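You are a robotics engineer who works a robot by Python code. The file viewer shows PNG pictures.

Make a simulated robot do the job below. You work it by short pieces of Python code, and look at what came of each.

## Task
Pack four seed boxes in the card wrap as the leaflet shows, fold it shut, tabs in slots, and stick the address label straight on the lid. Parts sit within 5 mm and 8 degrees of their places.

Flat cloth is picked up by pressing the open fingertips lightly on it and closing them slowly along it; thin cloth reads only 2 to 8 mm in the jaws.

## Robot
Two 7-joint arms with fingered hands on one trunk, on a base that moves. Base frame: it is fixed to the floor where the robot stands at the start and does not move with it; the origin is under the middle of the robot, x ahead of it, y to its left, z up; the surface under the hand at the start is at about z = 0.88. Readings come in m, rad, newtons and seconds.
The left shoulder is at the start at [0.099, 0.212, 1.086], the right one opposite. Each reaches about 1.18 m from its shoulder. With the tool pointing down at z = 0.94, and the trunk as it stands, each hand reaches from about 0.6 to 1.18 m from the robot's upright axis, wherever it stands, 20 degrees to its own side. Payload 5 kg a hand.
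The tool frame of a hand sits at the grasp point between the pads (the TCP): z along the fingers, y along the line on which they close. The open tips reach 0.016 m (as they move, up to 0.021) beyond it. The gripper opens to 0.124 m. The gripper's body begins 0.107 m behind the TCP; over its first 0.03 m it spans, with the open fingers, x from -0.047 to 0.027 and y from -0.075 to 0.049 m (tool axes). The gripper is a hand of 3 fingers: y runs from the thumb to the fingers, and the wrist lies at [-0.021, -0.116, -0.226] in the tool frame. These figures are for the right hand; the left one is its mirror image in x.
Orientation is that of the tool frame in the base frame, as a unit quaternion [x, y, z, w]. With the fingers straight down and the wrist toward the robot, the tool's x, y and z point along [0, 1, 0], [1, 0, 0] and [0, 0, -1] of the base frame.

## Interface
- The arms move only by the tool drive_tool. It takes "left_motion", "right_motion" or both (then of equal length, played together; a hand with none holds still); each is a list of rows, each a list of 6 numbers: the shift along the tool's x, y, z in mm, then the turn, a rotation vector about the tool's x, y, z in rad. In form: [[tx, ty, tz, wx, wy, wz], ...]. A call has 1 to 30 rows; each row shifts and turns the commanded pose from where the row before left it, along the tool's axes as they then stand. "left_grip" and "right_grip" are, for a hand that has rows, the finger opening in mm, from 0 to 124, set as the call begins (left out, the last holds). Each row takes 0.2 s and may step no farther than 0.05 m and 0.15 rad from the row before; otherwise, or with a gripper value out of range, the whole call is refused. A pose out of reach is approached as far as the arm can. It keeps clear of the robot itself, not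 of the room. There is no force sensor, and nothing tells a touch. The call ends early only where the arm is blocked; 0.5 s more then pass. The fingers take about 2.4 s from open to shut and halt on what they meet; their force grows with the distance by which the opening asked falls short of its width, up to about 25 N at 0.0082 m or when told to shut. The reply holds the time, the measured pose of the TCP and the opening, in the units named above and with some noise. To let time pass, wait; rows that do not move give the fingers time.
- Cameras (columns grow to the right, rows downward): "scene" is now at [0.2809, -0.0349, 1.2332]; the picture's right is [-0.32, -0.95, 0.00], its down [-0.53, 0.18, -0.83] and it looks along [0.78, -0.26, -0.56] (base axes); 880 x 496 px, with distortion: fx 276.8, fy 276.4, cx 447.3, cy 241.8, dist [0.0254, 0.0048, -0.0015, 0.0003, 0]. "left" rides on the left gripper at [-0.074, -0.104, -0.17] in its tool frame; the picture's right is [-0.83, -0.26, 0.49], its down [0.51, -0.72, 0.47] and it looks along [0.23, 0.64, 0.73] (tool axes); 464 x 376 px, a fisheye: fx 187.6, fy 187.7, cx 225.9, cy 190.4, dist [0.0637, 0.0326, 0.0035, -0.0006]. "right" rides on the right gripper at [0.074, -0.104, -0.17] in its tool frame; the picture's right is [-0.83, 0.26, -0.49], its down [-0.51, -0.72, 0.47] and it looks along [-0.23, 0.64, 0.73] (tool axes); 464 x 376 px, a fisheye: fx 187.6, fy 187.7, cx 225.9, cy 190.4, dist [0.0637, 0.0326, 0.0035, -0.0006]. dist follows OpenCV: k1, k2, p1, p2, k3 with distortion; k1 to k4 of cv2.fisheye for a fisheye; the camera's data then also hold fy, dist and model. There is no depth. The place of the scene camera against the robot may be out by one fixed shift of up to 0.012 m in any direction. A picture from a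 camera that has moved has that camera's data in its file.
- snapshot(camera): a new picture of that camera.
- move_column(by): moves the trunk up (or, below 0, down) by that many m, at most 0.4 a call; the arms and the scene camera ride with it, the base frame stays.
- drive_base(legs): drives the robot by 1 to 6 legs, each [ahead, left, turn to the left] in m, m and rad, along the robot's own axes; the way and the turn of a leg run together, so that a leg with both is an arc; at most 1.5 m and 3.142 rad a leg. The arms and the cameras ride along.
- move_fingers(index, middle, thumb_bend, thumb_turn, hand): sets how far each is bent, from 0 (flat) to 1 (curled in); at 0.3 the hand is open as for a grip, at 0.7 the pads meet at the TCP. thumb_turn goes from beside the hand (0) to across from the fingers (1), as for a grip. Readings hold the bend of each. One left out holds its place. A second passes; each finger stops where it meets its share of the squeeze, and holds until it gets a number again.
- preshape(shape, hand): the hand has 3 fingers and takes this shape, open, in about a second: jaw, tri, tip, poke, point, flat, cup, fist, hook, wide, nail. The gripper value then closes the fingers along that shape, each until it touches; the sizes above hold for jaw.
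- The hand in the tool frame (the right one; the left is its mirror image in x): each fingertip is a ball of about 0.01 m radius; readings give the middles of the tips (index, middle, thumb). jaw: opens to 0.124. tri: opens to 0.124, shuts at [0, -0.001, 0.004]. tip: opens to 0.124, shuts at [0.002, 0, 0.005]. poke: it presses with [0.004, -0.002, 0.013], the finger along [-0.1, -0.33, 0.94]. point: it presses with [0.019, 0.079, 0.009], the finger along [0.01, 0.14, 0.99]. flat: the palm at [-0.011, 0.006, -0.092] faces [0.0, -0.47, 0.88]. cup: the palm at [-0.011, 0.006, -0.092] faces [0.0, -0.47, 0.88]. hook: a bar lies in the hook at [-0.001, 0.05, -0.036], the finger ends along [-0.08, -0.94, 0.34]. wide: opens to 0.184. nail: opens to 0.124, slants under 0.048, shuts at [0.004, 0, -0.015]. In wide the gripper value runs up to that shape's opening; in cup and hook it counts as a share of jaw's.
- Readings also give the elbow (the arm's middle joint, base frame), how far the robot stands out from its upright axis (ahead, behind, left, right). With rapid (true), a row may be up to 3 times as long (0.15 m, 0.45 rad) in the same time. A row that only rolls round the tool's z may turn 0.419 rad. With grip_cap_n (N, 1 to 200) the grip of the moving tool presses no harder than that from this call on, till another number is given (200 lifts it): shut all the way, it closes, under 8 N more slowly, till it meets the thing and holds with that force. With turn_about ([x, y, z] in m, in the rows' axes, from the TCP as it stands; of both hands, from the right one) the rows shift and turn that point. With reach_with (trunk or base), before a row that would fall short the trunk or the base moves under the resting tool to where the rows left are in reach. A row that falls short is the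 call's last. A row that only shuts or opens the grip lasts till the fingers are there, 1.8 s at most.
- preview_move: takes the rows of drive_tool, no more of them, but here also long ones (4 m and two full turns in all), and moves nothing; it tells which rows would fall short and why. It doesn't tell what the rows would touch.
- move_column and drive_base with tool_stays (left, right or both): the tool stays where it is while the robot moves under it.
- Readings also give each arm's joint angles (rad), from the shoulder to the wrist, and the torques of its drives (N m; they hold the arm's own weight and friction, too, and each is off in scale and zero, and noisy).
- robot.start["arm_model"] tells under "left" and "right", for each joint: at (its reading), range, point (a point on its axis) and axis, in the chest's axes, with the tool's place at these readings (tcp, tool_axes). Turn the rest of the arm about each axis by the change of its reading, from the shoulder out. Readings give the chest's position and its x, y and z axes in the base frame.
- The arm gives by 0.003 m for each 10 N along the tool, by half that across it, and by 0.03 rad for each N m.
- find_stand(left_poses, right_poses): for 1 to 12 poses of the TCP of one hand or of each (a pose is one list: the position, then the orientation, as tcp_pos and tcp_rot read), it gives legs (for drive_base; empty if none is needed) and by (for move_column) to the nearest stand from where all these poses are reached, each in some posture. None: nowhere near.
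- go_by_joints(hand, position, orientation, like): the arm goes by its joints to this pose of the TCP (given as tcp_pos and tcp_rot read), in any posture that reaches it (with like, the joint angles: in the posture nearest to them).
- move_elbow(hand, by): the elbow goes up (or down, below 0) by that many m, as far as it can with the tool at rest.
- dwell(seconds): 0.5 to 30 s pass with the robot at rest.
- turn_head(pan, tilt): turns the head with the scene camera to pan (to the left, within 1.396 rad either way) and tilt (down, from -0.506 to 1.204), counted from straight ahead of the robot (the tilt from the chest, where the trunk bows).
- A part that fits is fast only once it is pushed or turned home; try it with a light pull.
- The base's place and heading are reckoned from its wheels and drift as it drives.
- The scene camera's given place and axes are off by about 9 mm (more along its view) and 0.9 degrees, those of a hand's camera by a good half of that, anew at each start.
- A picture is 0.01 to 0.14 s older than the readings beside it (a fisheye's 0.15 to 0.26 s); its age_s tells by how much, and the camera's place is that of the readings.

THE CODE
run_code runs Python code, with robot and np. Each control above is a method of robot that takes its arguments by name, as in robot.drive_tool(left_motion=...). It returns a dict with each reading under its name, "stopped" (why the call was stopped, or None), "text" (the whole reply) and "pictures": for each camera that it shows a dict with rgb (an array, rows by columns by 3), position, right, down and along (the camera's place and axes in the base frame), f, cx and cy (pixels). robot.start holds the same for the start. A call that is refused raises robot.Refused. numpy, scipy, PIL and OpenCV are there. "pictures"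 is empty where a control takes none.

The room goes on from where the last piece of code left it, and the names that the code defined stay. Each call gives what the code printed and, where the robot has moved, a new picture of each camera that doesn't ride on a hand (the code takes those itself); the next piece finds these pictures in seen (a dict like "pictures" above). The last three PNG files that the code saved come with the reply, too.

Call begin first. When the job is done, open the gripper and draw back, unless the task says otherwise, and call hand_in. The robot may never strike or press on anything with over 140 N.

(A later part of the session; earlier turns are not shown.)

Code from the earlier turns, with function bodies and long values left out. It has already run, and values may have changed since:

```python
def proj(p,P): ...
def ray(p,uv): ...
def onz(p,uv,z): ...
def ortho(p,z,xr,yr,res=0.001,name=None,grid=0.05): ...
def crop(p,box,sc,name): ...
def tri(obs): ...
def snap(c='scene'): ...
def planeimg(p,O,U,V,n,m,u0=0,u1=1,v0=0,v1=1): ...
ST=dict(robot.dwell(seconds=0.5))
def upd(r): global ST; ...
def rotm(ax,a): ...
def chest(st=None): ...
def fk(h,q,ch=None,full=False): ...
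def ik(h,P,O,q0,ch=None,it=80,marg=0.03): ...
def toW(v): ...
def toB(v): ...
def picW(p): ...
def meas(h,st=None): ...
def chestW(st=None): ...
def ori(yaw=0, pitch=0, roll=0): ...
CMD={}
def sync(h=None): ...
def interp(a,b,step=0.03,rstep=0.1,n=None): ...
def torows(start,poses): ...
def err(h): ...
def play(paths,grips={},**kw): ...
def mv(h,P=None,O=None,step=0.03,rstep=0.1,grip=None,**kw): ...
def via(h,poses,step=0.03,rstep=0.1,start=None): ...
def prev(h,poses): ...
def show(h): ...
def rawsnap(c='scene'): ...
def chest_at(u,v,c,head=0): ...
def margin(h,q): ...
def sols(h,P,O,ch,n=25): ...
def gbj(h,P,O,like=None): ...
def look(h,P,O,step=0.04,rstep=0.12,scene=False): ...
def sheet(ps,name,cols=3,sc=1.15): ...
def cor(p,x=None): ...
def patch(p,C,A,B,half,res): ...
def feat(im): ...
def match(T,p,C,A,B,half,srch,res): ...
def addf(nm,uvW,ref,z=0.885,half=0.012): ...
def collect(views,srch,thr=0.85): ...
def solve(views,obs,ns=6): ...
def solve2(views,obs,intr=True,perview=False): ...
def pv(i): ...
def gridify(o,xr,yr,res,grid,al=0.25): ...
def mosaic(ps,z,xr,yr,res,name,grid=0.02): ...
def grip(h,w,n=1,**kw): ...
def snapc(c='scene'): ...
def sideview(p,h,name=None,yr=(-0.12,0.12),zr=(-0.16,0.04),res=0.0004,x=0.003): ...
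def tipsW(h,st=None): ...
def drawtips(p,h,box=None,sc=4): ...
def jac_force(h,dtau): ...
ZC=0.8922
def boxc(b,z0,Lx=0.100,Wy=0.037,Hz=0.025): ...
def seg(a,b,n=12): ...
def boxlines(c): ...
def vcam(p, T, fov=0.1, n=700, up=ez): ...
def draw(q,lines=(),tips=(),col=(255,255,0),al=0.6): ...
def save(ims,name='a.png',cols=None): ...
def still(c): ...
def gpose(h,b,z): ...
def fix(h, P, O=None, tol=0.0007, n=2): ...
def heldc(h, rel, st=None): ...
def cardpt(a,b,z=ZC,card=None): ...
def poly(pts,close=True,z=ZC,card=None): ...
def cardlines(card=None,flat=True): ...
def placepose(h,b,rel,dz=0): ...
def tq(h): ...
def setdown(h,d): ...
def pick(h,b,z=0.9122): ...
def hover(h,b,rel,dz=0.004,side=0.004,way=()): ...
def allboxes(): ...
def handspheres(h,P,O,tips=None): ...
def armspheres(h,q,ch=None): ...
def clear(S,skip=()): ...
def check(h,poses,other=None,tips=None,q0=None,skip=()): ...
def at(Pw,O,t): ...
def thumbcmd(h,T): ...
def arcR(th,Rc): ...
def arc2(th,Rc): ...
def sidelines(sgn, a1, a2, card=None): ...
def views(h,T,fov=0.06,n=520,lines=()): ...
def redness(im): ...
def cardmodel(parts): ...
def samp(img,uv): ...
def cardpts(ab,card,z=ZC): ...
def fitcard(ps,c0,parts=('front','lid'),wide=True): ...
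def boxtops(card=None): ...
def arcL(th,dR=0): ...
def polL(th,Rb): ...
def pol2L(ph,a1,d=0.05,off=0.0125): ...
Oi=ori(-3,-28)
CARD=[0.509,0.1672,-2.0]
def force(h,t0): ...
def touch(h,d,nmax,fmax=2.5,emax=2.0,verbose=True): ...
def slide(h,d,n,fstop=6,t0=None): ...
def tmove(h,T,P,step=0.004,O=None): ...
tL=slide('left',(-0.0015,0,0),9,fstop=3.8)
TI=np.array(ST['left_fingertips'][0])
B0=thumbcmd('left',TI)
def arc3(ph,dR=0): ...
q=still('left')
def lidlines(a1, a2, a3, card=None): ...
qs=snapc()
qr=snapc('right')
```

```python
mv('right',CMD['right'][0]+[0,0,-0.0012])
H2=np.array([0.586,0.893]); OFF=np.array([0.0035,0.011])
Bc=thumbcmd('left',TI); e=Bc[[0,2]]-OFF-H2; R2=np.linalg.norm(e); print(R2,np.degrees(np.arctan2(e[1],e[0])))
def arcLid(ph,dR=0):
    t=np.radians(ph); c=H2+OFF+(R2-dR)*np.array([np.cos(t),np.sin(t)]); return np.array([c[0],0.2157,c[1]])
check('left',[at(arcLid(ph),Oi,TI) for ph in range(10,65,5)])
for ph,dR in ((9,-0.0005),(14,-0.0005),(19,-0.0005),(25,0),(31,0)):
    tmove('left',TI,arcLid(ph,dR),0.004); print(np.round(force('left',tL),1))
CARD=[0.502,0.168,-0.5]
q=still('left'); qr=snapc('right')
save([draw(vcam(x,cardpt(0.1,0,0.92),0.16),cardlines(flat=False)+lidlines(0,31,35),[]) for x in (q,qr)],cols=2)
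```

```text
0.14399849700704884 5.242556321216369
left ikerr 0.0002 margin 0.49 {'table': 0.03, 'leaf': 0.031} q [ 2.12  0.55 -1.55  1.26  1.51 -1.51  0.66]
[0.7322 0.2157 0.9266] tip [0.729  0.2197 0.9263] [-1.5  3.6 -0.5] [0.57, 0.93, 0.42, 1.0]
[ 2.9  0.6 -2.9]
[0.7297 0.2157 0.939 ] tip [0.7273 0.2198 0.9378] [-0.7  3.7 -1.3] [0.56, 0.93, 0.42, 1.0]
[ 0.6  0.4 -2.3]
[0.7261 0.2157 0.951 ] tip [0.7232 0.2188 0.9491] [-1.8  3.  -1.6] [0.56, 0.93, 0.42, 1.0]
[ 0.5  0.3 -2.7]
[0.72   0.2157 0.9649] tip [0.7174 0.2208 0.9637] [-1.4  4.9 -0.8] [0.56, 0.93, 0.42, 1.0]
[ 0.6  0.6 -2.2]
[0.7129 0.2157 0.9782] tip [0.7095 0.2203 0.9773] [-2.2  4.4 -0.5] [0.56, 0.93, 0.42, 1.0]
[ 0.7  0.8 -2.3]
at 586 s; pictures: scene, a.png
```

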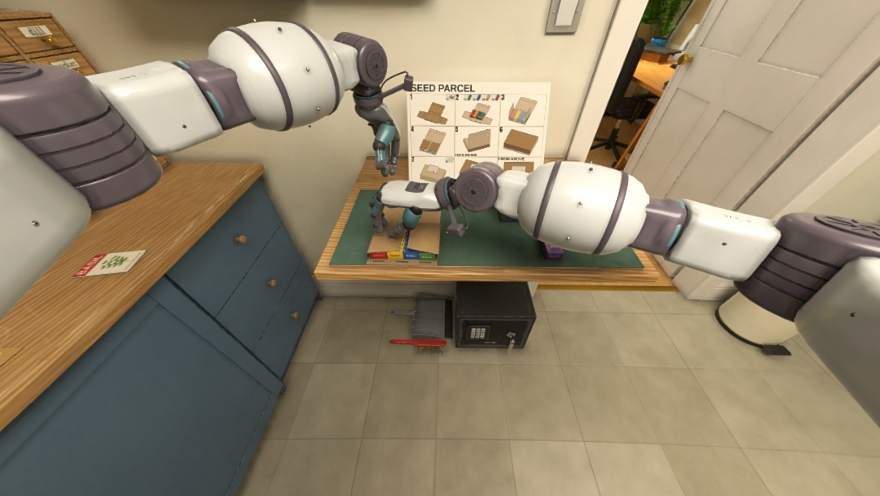

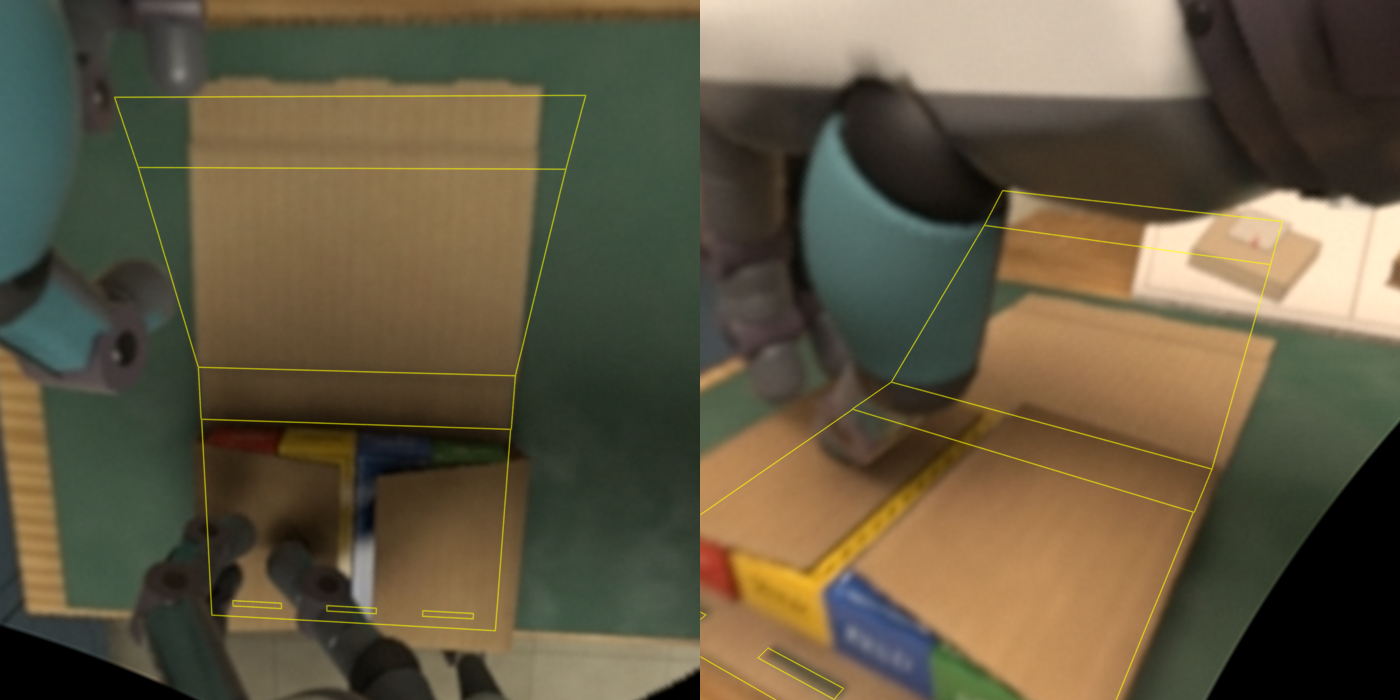

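```python
CARD=fitcard([q],CARD,('lid',),True); print(CARD)
E=cardpt(0.2235,0.052); print(E)
TI=np.array(ST['left_fingertips'][0])
tmove('left',TI,(E[0]+0.016,E[1]-0.004,0.96),0.015); tmove('left',TI,(E[0]+0.016,E[1]-0.004,0.9085),0.012)
touch('left',(0,0,-0.001),12,fmax=2.0,emax=1.5)
mv('left',CMD['left'][0]+[-0.002,0,0.0005])
tL=slide('left',(-0.0015,0,0),12,fstop=4.3)
q=still('left'); save([draw(vcam(q,E,0.05),cardlines(),[])])
```

```text
[0.501, 0.1671, -0.906]
[0.72529428 0.21555951 0.8922    ]
[0.7413 0.2116 0.96  ] tip [0.7392 0.2144 0.9586] [-2.1  2.8 -1.3] [0.56, 0.93, 0.42, 1.0]
[0.7413 0.2116 0.9085] tip [0.7388 0.2158 0.906 ] [-2.5  4.1 -2.5] [0.56, 0.93, 0.42, 1.0]
[0.7407 0.2142 0.907 ] e [ 0.6 -1.2  1. ] F [-0.1 -0.1 -0.2] [0.56, 0.93, 0.42, 1.0]
[0.7391 0.2148 0.9046] e [-1.  -0.6 -0.4] F [ 0.1 -0.1 -0.1] [0.56, 0.93, 0.42, 1.0]
[0.7407 0.215  0.9038] e [ 0.6 -0.5 -0.2] F [-0.   0.2 -0.4] [0.56, 0.93, 0.42, 1.0]
[0.7391 0.2162 0.9026] e [-1.1  0.8 -0.4] F [-0.1 -0.1  0.1] [0.56, 0.93, 0.42, 1.0]
[0.7392 0.2148 0.9006] e [-0.9 -0.6 -1.4] F [0.2 0.  0.5] [0.56, 0.93, 0.42, 1.0]
[0.7391 0.215  0.9006] e [-0.6 -0.7 -0.8] F [-0.3  0.4  2. ] [0.56, 0.93, 0.42, 1.0]
[0.7399 0.2139 0.9019] e [ 0.5 -0.6  0.5] F [0.2 0.2 2.6] [0.57, 0.93, 0.42, 1.0]
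[0.7361 0.2145 0.9023] e [-1.4  3.2  1. ] F [ 0.1 -0.4  0.1] [0.55, 0.93, 0.42, 1.0]
[0.7358 0.2135 0.9032] e [-0.2  2.2  1.8] F [ 0.9 -1.8  1.3] [0.56, 0.93, 0.42, 1.0]
[0.7342 0.2141 0.9012] e [-0.3  2.8 -0.1] F [ 0.7 -1.1 -0.9] [0.56, 0.93, 0.42, 1.0]
[0.7316 0.2142 0.9006] e [-0.5  3.  -0.3] F [ 0.3 -0.7  0. ] [0.56, 0.93, 0.42, 1.0]
[0.7323 0.2151 0.9009] e [-0.1  3.7 -0.9] F [-0.9 -0.7 -0.6] [0.56, 0.93, 0.42, 1.0]
[0.7318 0.2158 0.9011] e [0.  4.2 0.3] F [ 0.6 -0.7  0. ] [0.55, 0.93, 0.42, 1.0]
[0.7306 0.2153 0.9014] e [0.3 3.3 1. ] F [ 2.8 -0.2  2. ] [0.55, 0.93, 0.42, 1.0]
[0.7305 0.2144 0.9009] e [1.3 3.3 1.1] F [5.4 0.4 2.8] [0.54, 0.93, 0.42, 1.0]
at 600 s; pictures: scene, a.png
```

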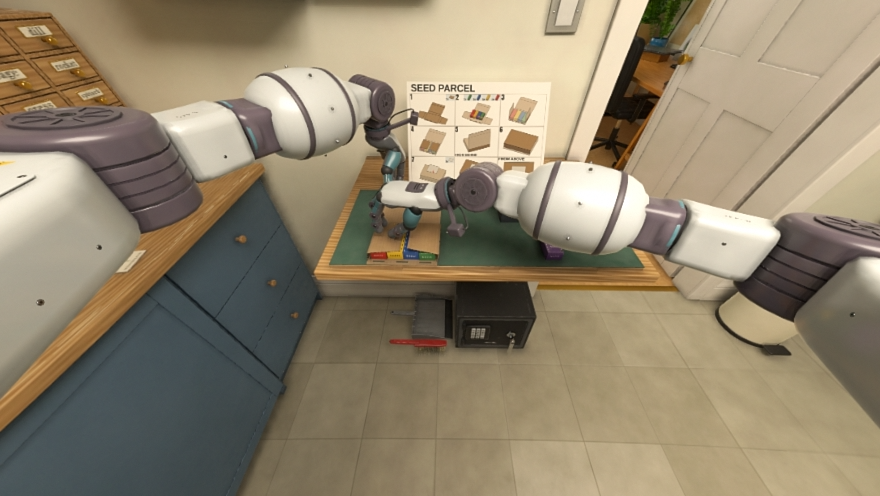

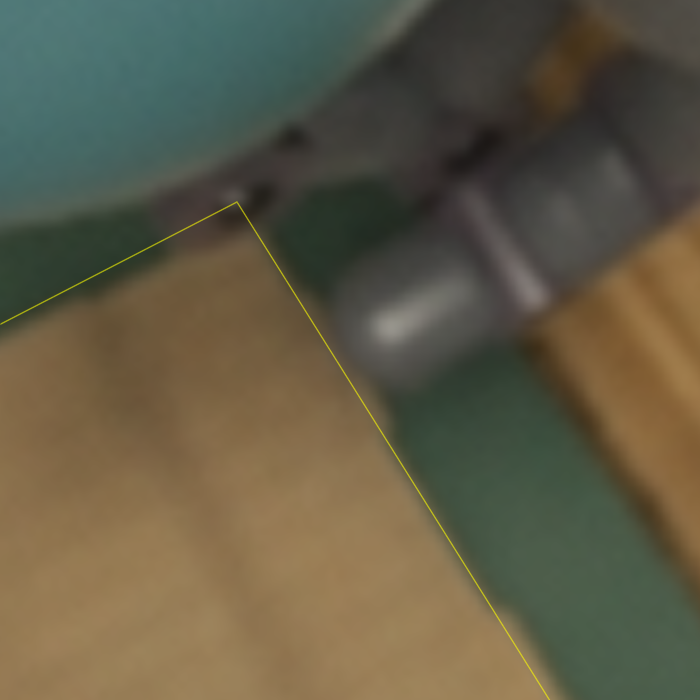

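```python
Bc=thumbcmd('left',TI); H2=np.array([cardpt(0.0825,0.05)[0],0.892]); OFF=np.array([0.004,Bc[2]-0.8905]); R2=Bc[0]-OFF[0]-H2[0]; VL=Bc[1]; print(Bc,H2,R2)
def arcLid(ph,dR=0):
    t=np.radians(ph); c=H2+OFF+(R2-dR)*np.array([np.cos(t),np.sin(t)]); return np.array([c[0],VL,c[1]])
dR=0.0; low=0
for ph in (0.7,2,4,6,8,10,12.5,15,18,21,24,27,30):
    mv('left',*at(arcLid(ph,dR),Oi,TI),step=0.004); f=force('left',tL)
    print(ph,round(dR*1000,1),np.round(tipsW('left')[0],4),np.round(f,1),ST['left_bend'][0])
    dR+=np.clip((4.2-f[0])*0.00035,-0.0006,0.0012)
    low=low+1 if f[0]<0.3 else 0
    if low>=3 or dR>0.009: break
q=still('left'); qr=snapc('right')
save([draw(vcam(x,cardpt(0.1,0,0.92),0.16),cardlines(flat=False)+lidlines(0,ph,ph+4),[]) for x in (q,qr)],cols=2)
```

```text
[0.72729428 0.21155951 0.901     ] [0.58428029 0.892     ] 0.13901399652884905
0.7 0.0 [0.7311 0.215  0.9016] [ 6.  -0.7 -3.3] 0.54
2 -0.6 [0.7284 0.2163 0.9066] [ 7.7 -0.  -3.5] 0.56
4 -1.2 [0.7285 0.2166 0.912 ] [ 7.2  0.1 -2.2] 0.56
6 -1.8 [0.727  0.2165 0.9154] [ 6.   0.3 -2.6] 0.57
8 -2.4 [0.7268 0.2165 0.922 ] [ 5.1 -0.2 -2.7] 0.57
10 -2.7 [0.7262 0.2158 0.926 ] [ 3.9 -0.1 -2.4] 0.57
12.5 -2.6 [0.7258 0.2152 0.9326] [ 4.1 -0.9 -2.2] 0.56
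15 -2.6 [0.7245 0.2157 0.9373] [ 4.  -0.7 -2.4] 0.56
18 -2.5 [0.7233 0.2146 0.9452] [ 4. -0. -2.] 0.56
21 -2.5 [0.7218 0.2151 0.9527] [ 4.1 -0.1 -2. ] 0.56
24 -2.5 [0.7172 0.2149 0.9587] [ 5.2  0.3 -1.4] 0.55
27 -2.8 [0.7138 0.215  0.9681] [ 5.6  0.4 -1.1] 0.56
30 -3.3 [0.7122 0.2143 0.974 ] [ 4.8  0.7 -0.4] 0.56
at 610 s; pictures: scene, a.png
```

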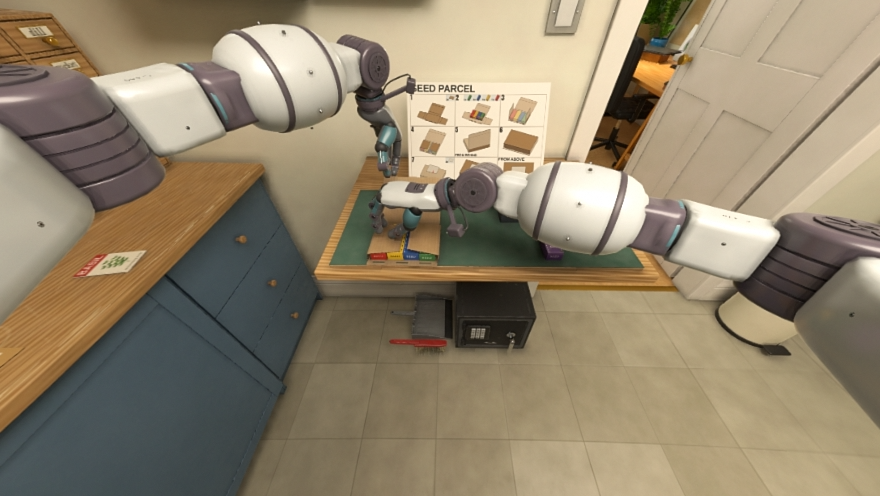

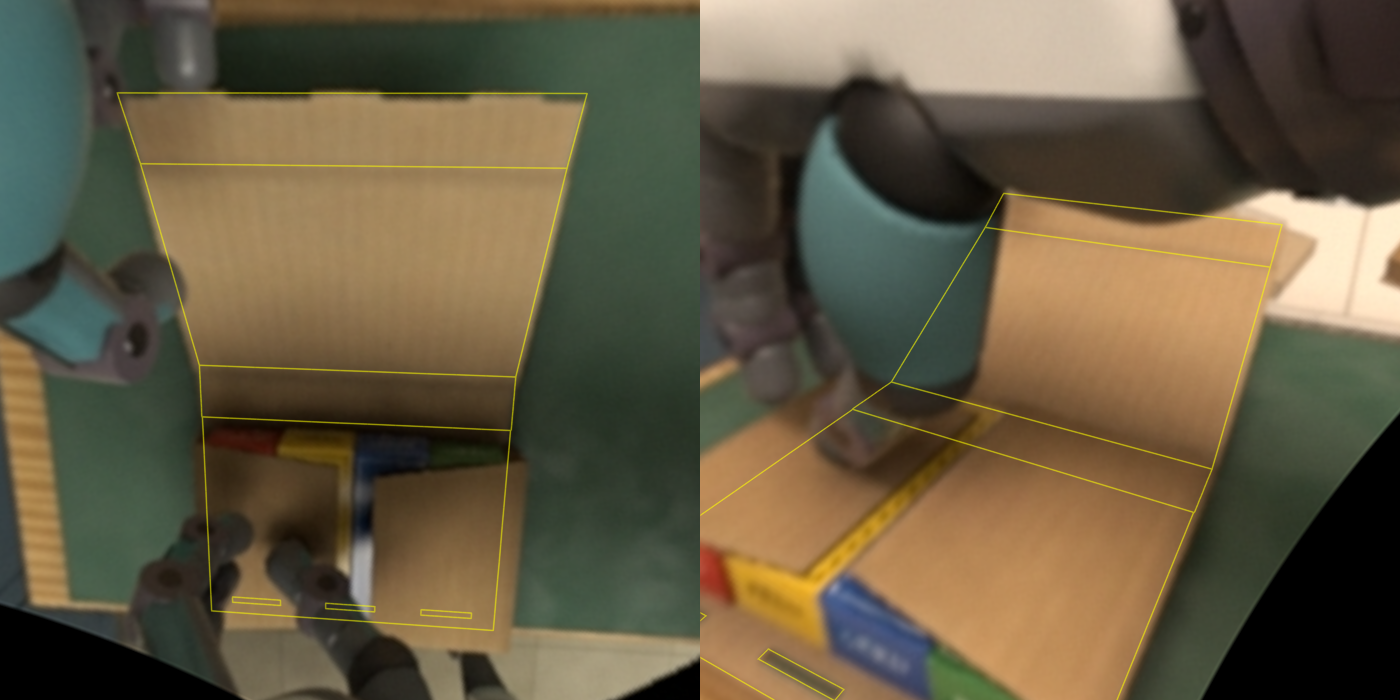

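```python
FB=np.array([-1.0,0,-3.3])
def lidgo(phs,ft=4.5):
    global dR
    for ph in phs:
        mv('left',*at(arcLid(ph,dR),Oi,TI),step=0.005); f=force('left',tL)-FB; t=np.radians(ph); fr=f[0]*np.cos(t)+f[2]*np.sin(t)
        print(ph,round(dR*1000,1),np.round(tipsW('left')[0],4),np.round(f,1),round(fr,1),ST['left_bend'][0])
        dR+=np.clip((ft-fr)*0.00035,-0.0006,0.001)
    return ph
ph=lidgo((34,38,42,46,50,54,58,62))
q=still('left'); qr=snapc('right'); qs=snapc()
save([draw(vcam(x,cardpt(0.08,0,0.94),0.16),cardlines(flat=False)+lidlines(0,ph,ph+4),[]) for x in (q,qs)],cols=2)
check('left',[at(arcLid(p_,dR),Oi,TI) for p_ in (62,70,80,90)])
```

```text
34 -3.5 [0.7055 0.2167 0.9826] [4.8 0.3 2.6] 5.4 0.56
38 -3.9 [0.7011 0.2165 0.9918] [3.9 0.9 2.9] 4.8 0.57
42 -4.0 [0.6942 0.2157 0.9989] [4.3 0.6 2.6] 4.9 0.56
46 -4.1 [0.6866 0.2142 1.0044] [4.3 0.5 3.2] 5.3 0.56
50 -4.4 [0.6795 0.2146 1.0132] [ 2.6 -0.1  2.8] 3.8 0.57
54 -4.1 [0.671  0.2155 1.0175] [1.3 0.5 2.2] 2.6 0.56
58 -3.4 [0.6603 0.217  1.023 ] [-1.1 -0.6  0.3] -0.3 0.56
62 -2.4 [0.6515 0.2165 1.0274] [-0.9 -0.3  0.1] -0.3 0.56
left ikerr 0.0000 margin 0.47 {'other': 0.025} q [ 2.15  0.65 -1.56  1.51  1.53 -1.54  0.81]
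at 618 s; pictures: scene, a.png
```

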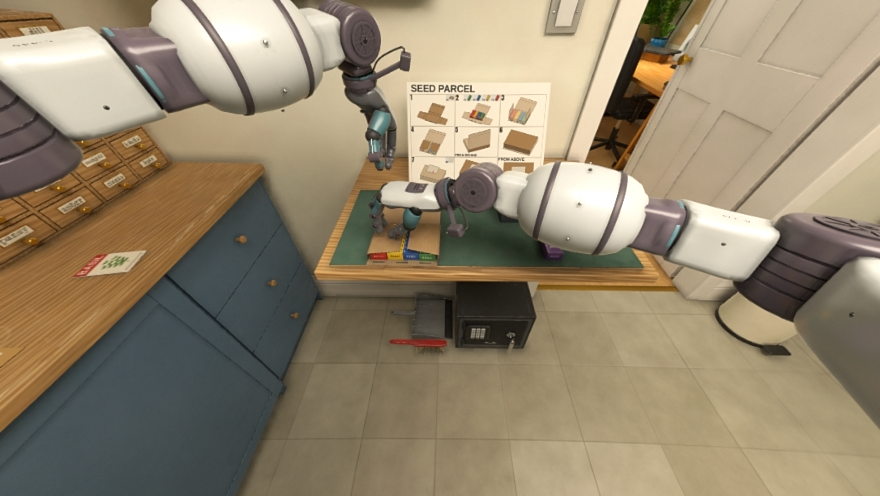

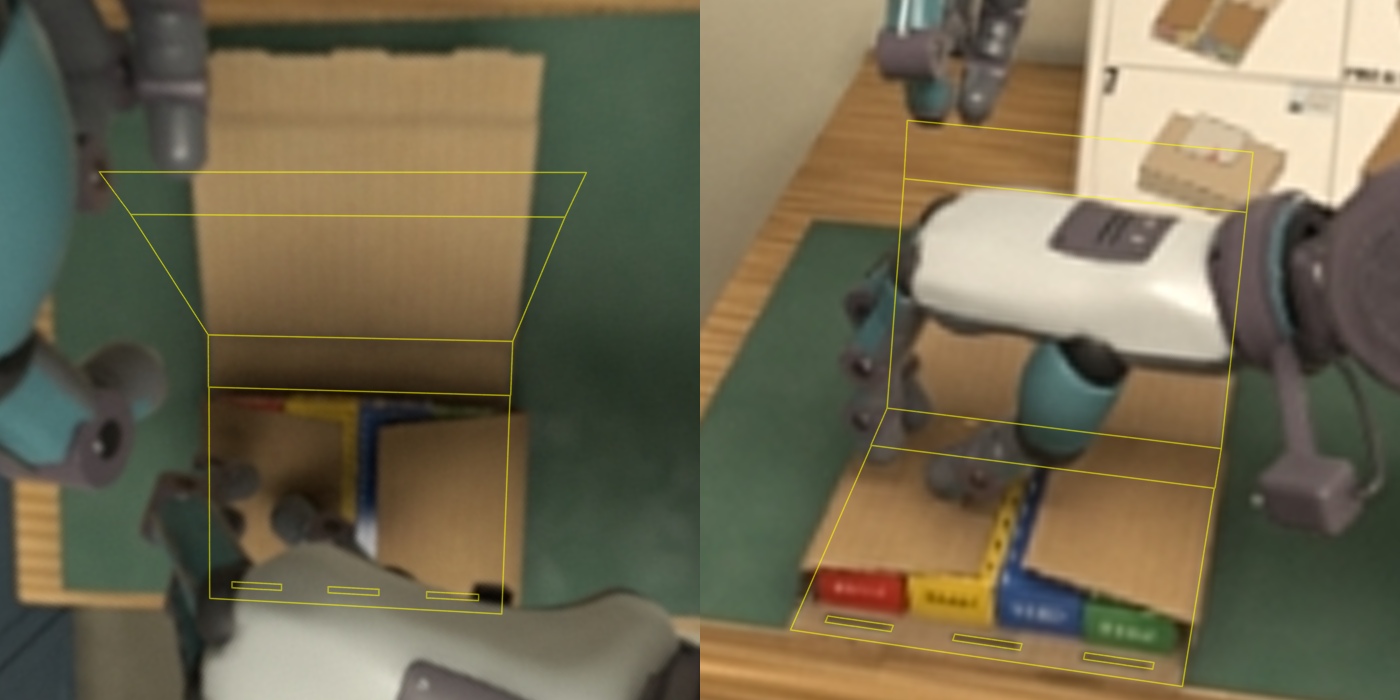

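```python
qr=snapc('right')
def cand(angs): return sum([lidlines(0,a,a)[:1] for a in angs],[])
save([draw(vcam(x,cardpt(0.16,0,0.91),0.13),cand((0,10,20)),[]) for x in (q,qr)],cols=2)
```

```text
at 618 s; pictures: a.png
```

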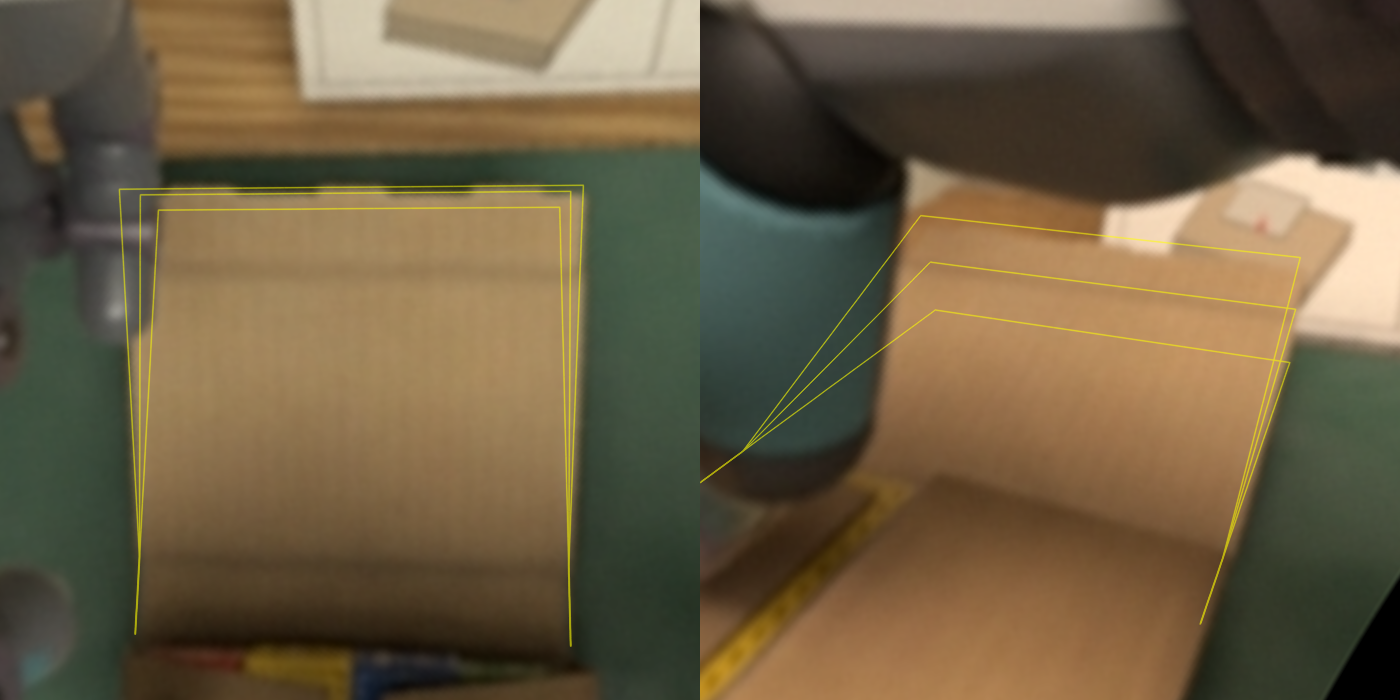

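```python
mv('right',CMD['right'][0]+[0,0,0.012],step=0.004); mv('right',CMD['right'][0]+[0,0,0.04],step=0.012); mv('right',CMD['right'][0]+[-0.01,-0.19,0.05],step=0.03)
tmove('left',TI,(0.745,0.217,1.0),0.02); tmove('left',TI,(0.745,0.217,0.911),0.015); tmove('left',TI,(0.713,0.217,0.911),0.008)
q=still('left'); qs=snapc(); print(fitcard([qs],CARD,('front',),False))
save([draw(vcam(x,cardpt(0.1,0,0.92),0.16),cardlines(flat=False)+lidlines(0,17,17),[]) for x in (q,qs)],cols=2)
```

```text
[0.745 0.217 1.   ] tip [0.7436 0.223  1.0001] [-1.   5.1 -0.4] [0.56, 0.93, 0.42, 1.0]
[0.745 0.217 0.911] tip [0.743  0.2213 0.9093] [-1.6  3.4 -2.2] [0.56, 0.93, 0.42, 1.0]
[0.713 0.217 0.911] tip [0.7106 0.2225 0.9101] [-2.1  4.5 -1.6] [0.56, 0.93, 0.42, 1.0]
[0.5008, 0.1673, -1.9639]
at 628 s; pictures: scene, a.png
```

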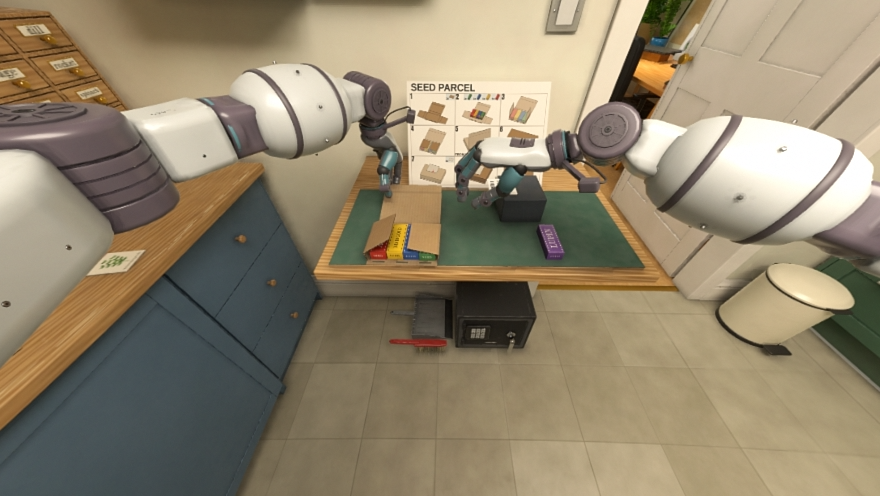

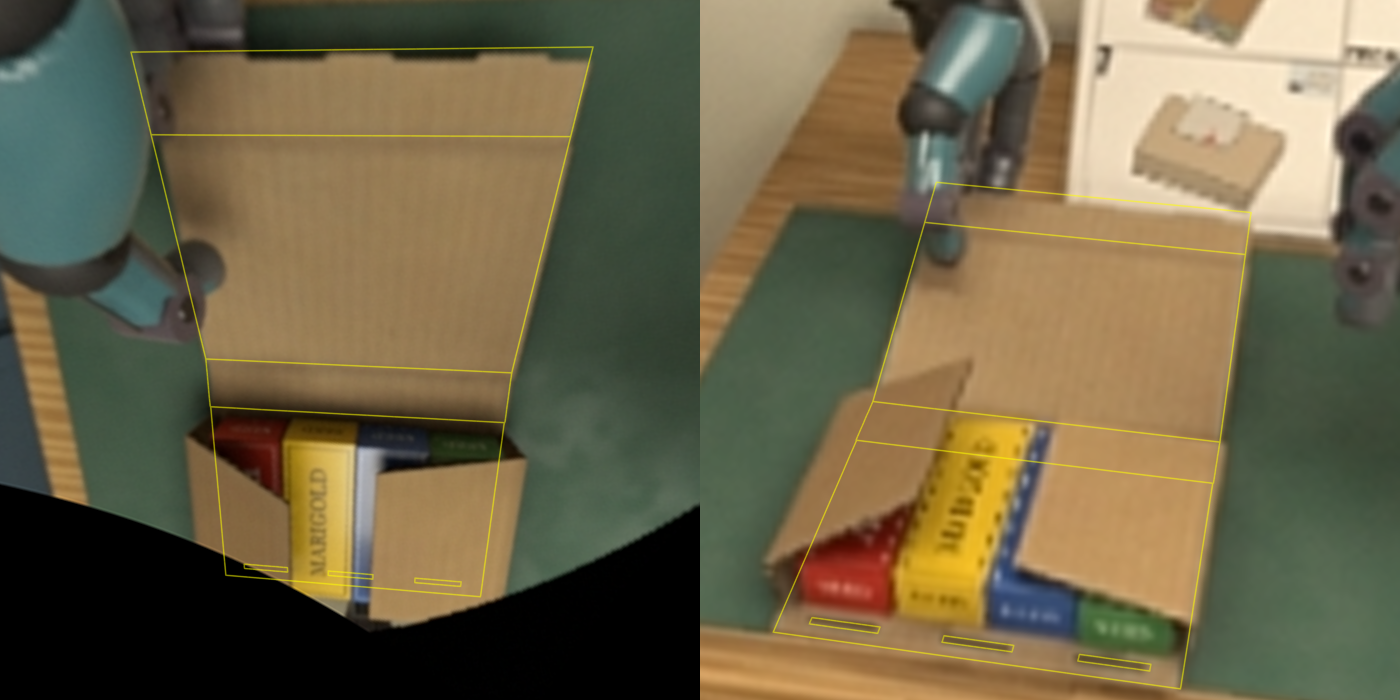

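```python
def ballLid(th,Rb,v=0.217):
    t=np.radians(th); return np.array([H2[0]+0.002+Rb*np.cos(t),v,H2[1]+0.0015+Rb*np.sin(t)])
Rf=lambda th:0.1275-0.011*np.clip((th-12)/83,0,1)
ims=[]
for seg_ in ((10,50),(50,74),(74,92)):
    ths=np.arange(seg_[0],seg_[1]+0.1,2.0)
    play({'left':[at(ballLid(t_,Rf(t_)),Oi,TI) for t_ in ths]}); print(np.round(tipsW('left')[0],4),ST['left_bend'])
    q=still('right'); qs=snapc(); a=seg_[1]+5.5
    ims+=[draw(vcam(x,cardpt(0.06,0,0.95),0.16,520),cardlines(flat=False)[:1]+lidlines(0,a,a+4),[]) for x in (q,qs)]
save(ims[0::2]+ims[1::2],cols=3)
```

```text
[0.6627 0.2202 0.9867] [0.56, 0.93, 0.42, 1.0]
[0.6166 0.2203 1.0061] [0.56, 0.93, 0.42, 1.0]
[0.5788 0.2215 1.0092] [0.56, 0.93, 0.42, 1.0]
at 641 s; pictures: scene, a.png
```

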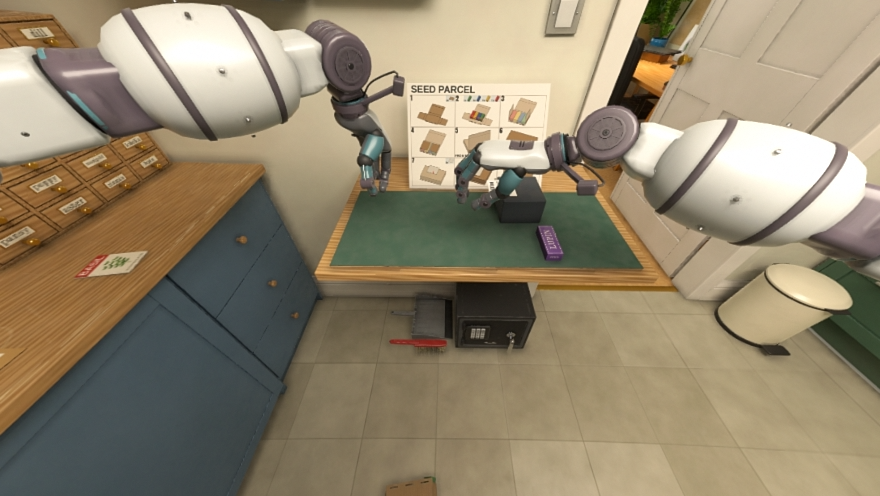

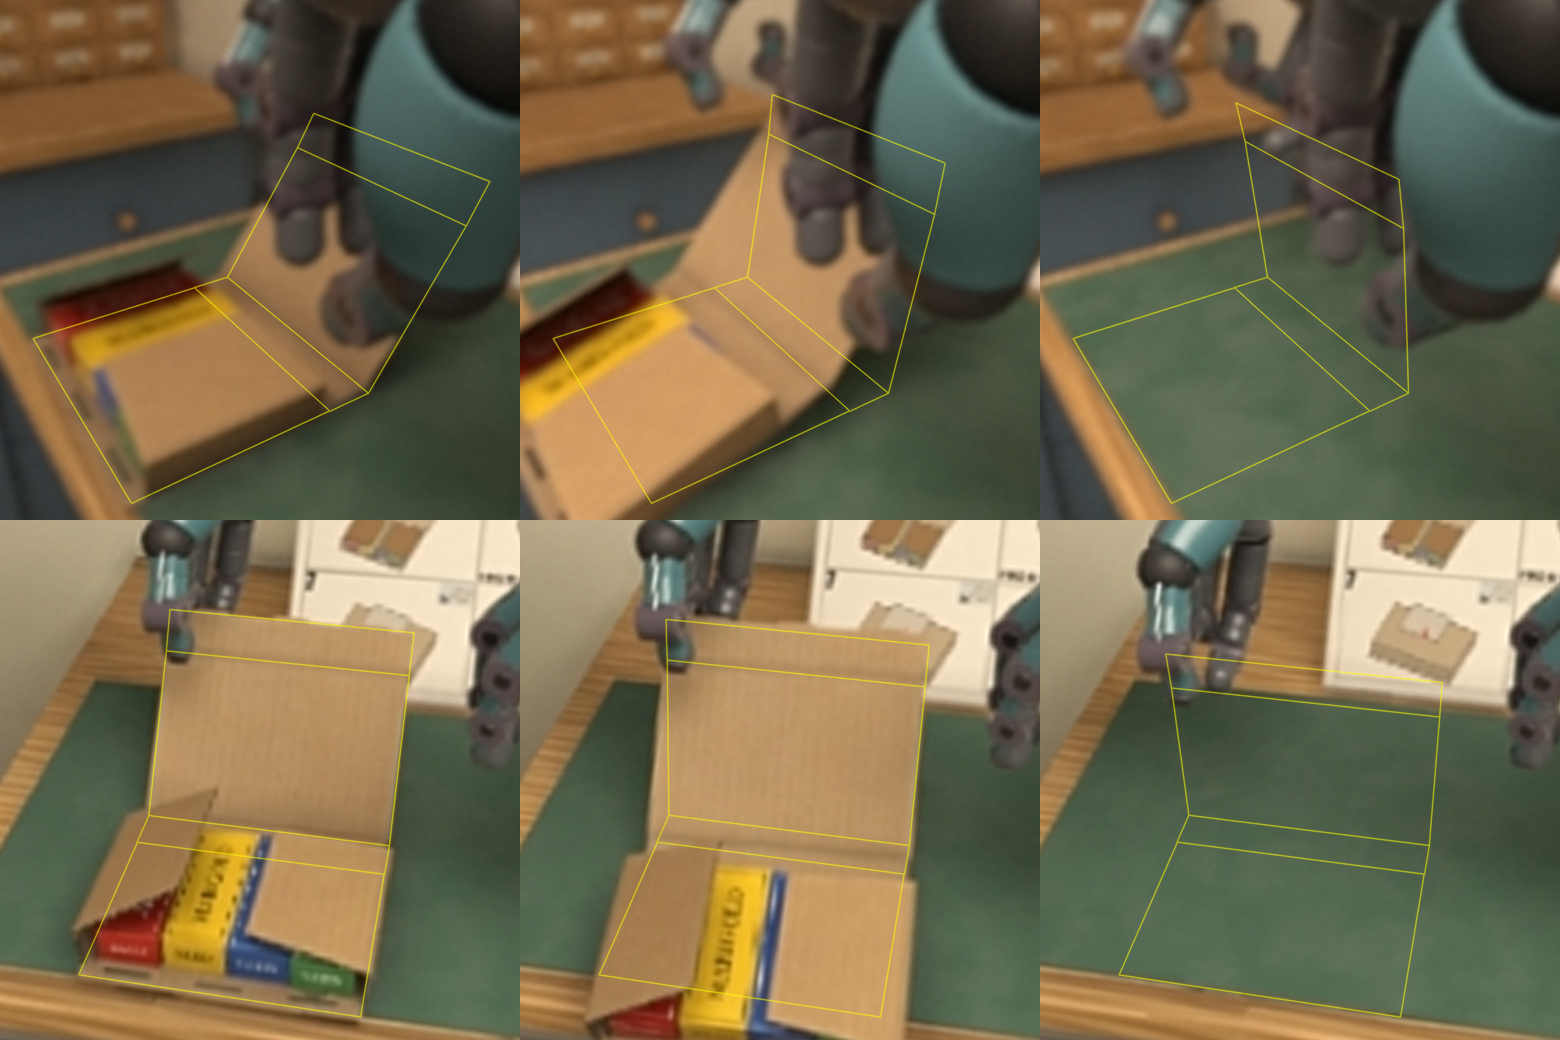

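```python
upd(robot.turn_head(pan=0.1,tilt=1.2)); qs=still('scene')
crop(qs,(220,200,660,496),3,'a.png')
ortho(qs,0.0,(-0.2,0.9),(-0.4,0.7),0.001,'b.png',0.1);
print(ST['stands out'],toW([*ST['robot x, y, heading'][:2],0]))
```

```text
[0.87, 0.26, 0.567, 0.666] [-0.22301102  0.06556543  0.        ]
at 642 s; pictures: scene, a.png, b.png
```

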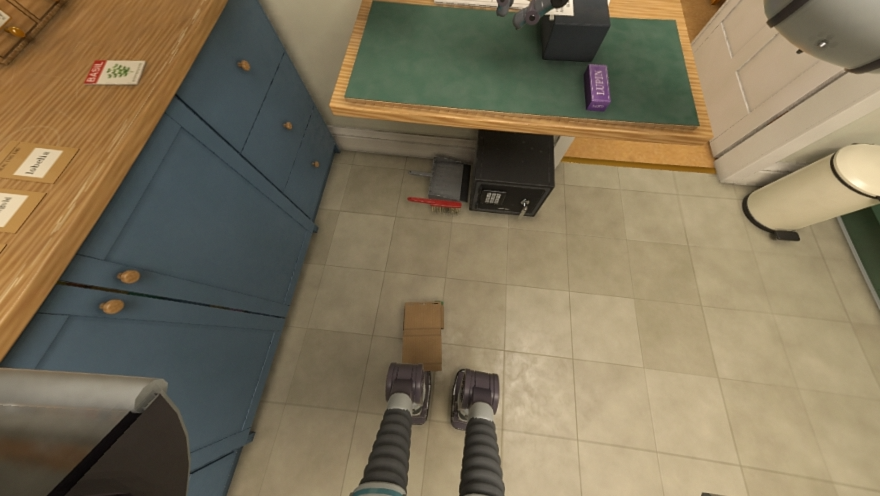

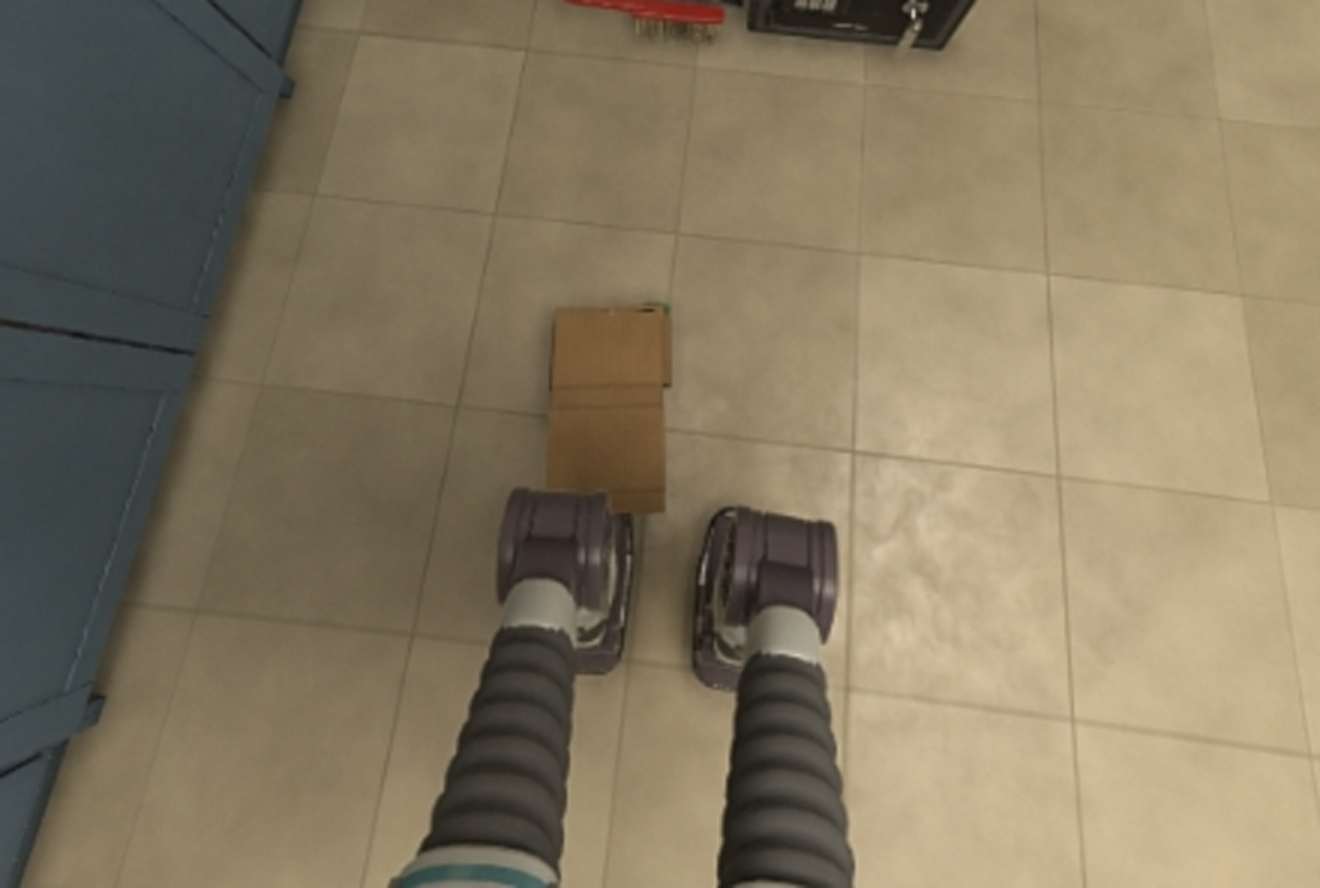

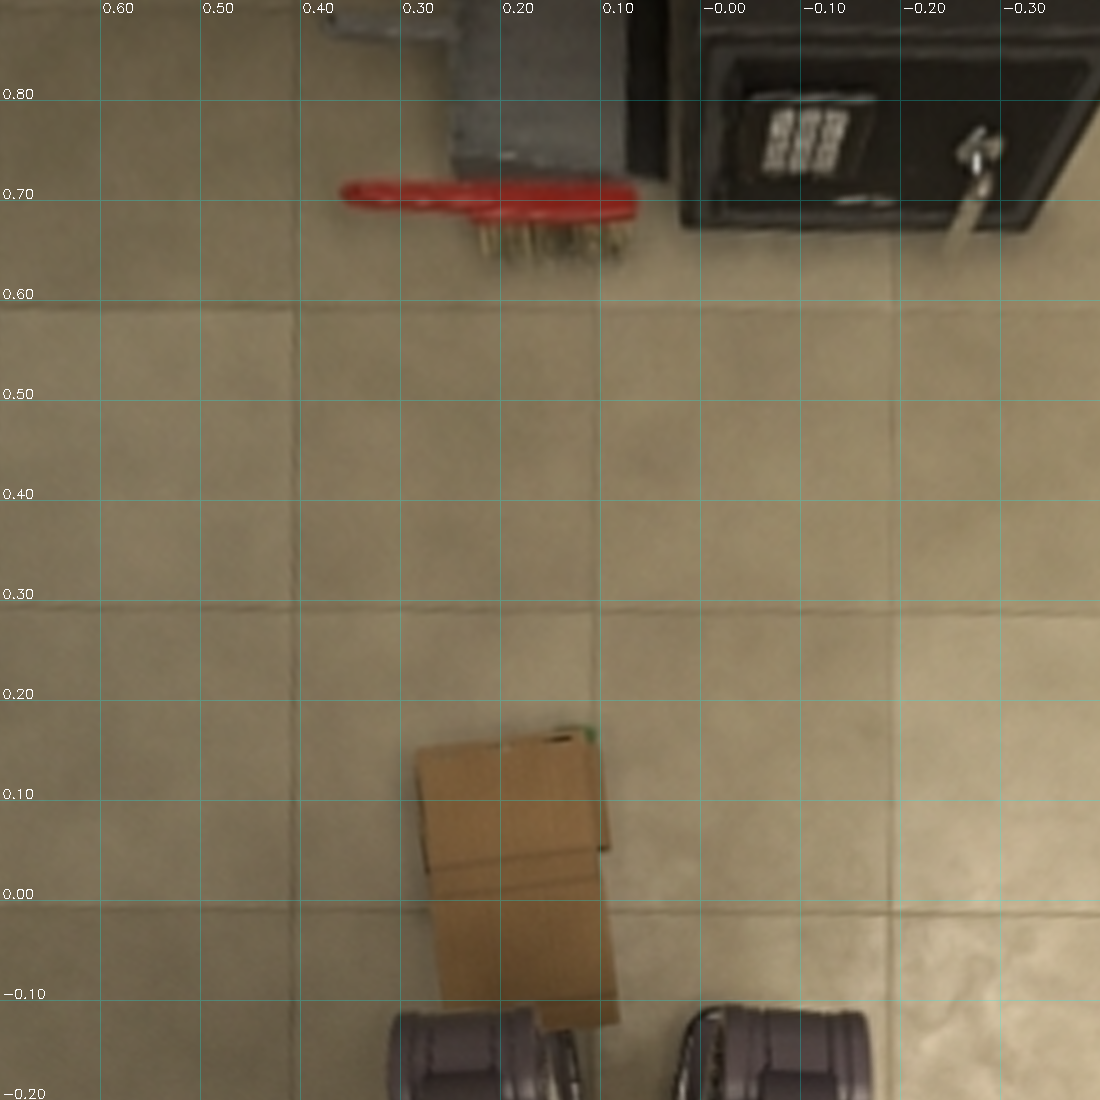

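```python
play({'left':via('left',[((0.55,0.27,1.1),ori(-10,-5)),((0.45,0.30,1.12),ori(-20,10))],0.03,0.1),'right':via('right',[((0.45,-0.17,1.12),ori(20,10))],0.02,0.08)})
upd(robot.preshape(shape='jaw',hand='left'))
show('left');show('right')
r=upd(robot.drive_base(legs=[[-0.15,0,0]])); print(r['stopped'],ST['robot x, y, heading']); sync()
qs=still('scene'); ortho(qs,0.03,(-0.4,0.3),(-0.2,0.5),0.0007,'b.png',0.1);
```

```text
left P [0.4495 0.3026 1.1164] err [-0.5  2.6 -3.6] [-0.03  0.06 -0.01] w 0.1128 q [2.152, 1.216, -1.464, 2.194, 1.192, -1.063, 0.74] elb [0.041 0.72  1.254]
right P [ 0.45   -0.1685  1.1196] err [ 0.   1.5 -0.4] [-0.2  -0.22  0.25] w 0.0101 q [2.063, 1.229, -1.36, 2.19, 1.192, -1.086, 0.703] elb [ 0.038 -0.577  1.241]
None [-0.349, 0.1619, -0.256]
at 649 s; pictures: scene, b.png
```

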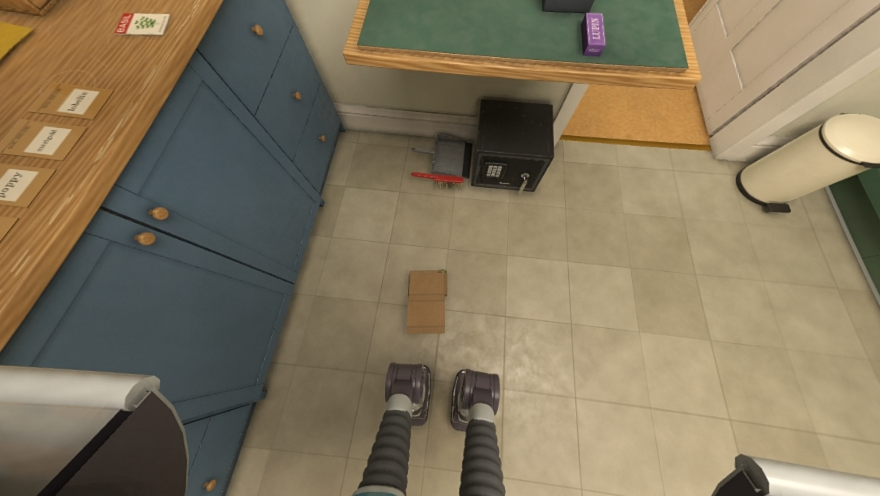

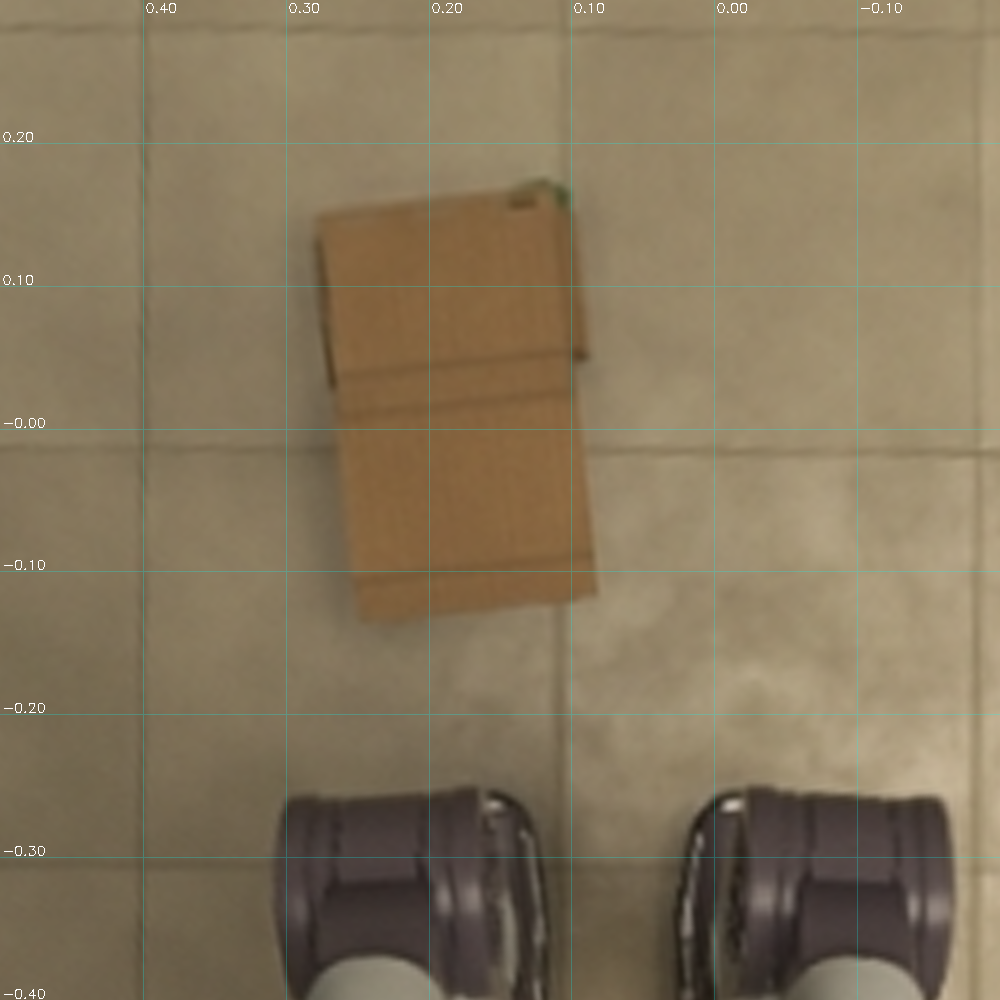

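```python
upd(robot.turn_head(pan=0,tilt=0.4))
way=[((0.30,-0.1,1.2),ori(50,15)),((0.20,0.07,1.22),ori(90,20,-18))]
print(prev('right',way)[:80]); check('right',via('right',way))
play({'right':via('right',way,0.04,0.12)})
upd(robot.preshape(shape='wide',hand='right')); upd(robot.dwell(seconds=2)); HV=[]; WIDE={}
for w in (184,172,160,150):
    grip('right',w); upd(robot.dwell(seconds=1)); HV.append(snapc()); WIDE[w]=np.array(ST['right_fingertips']); print(w,ST['right_gripper_width'],ST['right_fingertips'],ST['right_bend'])
sheet([sideview(p,'right',yr=(-0.14,0.14),zr=(-0.16,0.02)) for p in HV],'a.png',2,1.1)
```

```text
every row is in reach
right fingertips at the last pose, as now bent (base frame
right ikerr 0.0000 margin 0.31 {} q [ 2.07  0.94 -1.2   2.2   1.79 -0.83 -0.32]
184 0.1842 [[0.0079, 0.1012, -0.0187], [-0.016, 0.1022, -0.0184], [-0.0001, -0.1029, -0.019]] [0.15, 0.16, 0.0, 1.0]
172 0.1715 [[0.0077, 0.0951, -0.0133], [-0.0158, 0.0965, -0.0117], [-0.0002, -0.0958, -0.0139]] [0.19, 0.19, 0.0, 1.0]
160 0.1569 [[0.0087, 0.0884, -0.0079], [-0.0159, 0.0893, -0.0073], [0.0001, -0.0877, -0.0079]] [0.23, 0.22, 0.0, 1.0]
150 0.15 [[0.0077, 0.0842, -0.0033], [-0.0153, 0.0836, -0.0031], [0.0001, -0.0846, -0.006]] [0.25, 0.25, 0.0, 1.0]
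at 668 s; pictures: scene, a.png
```

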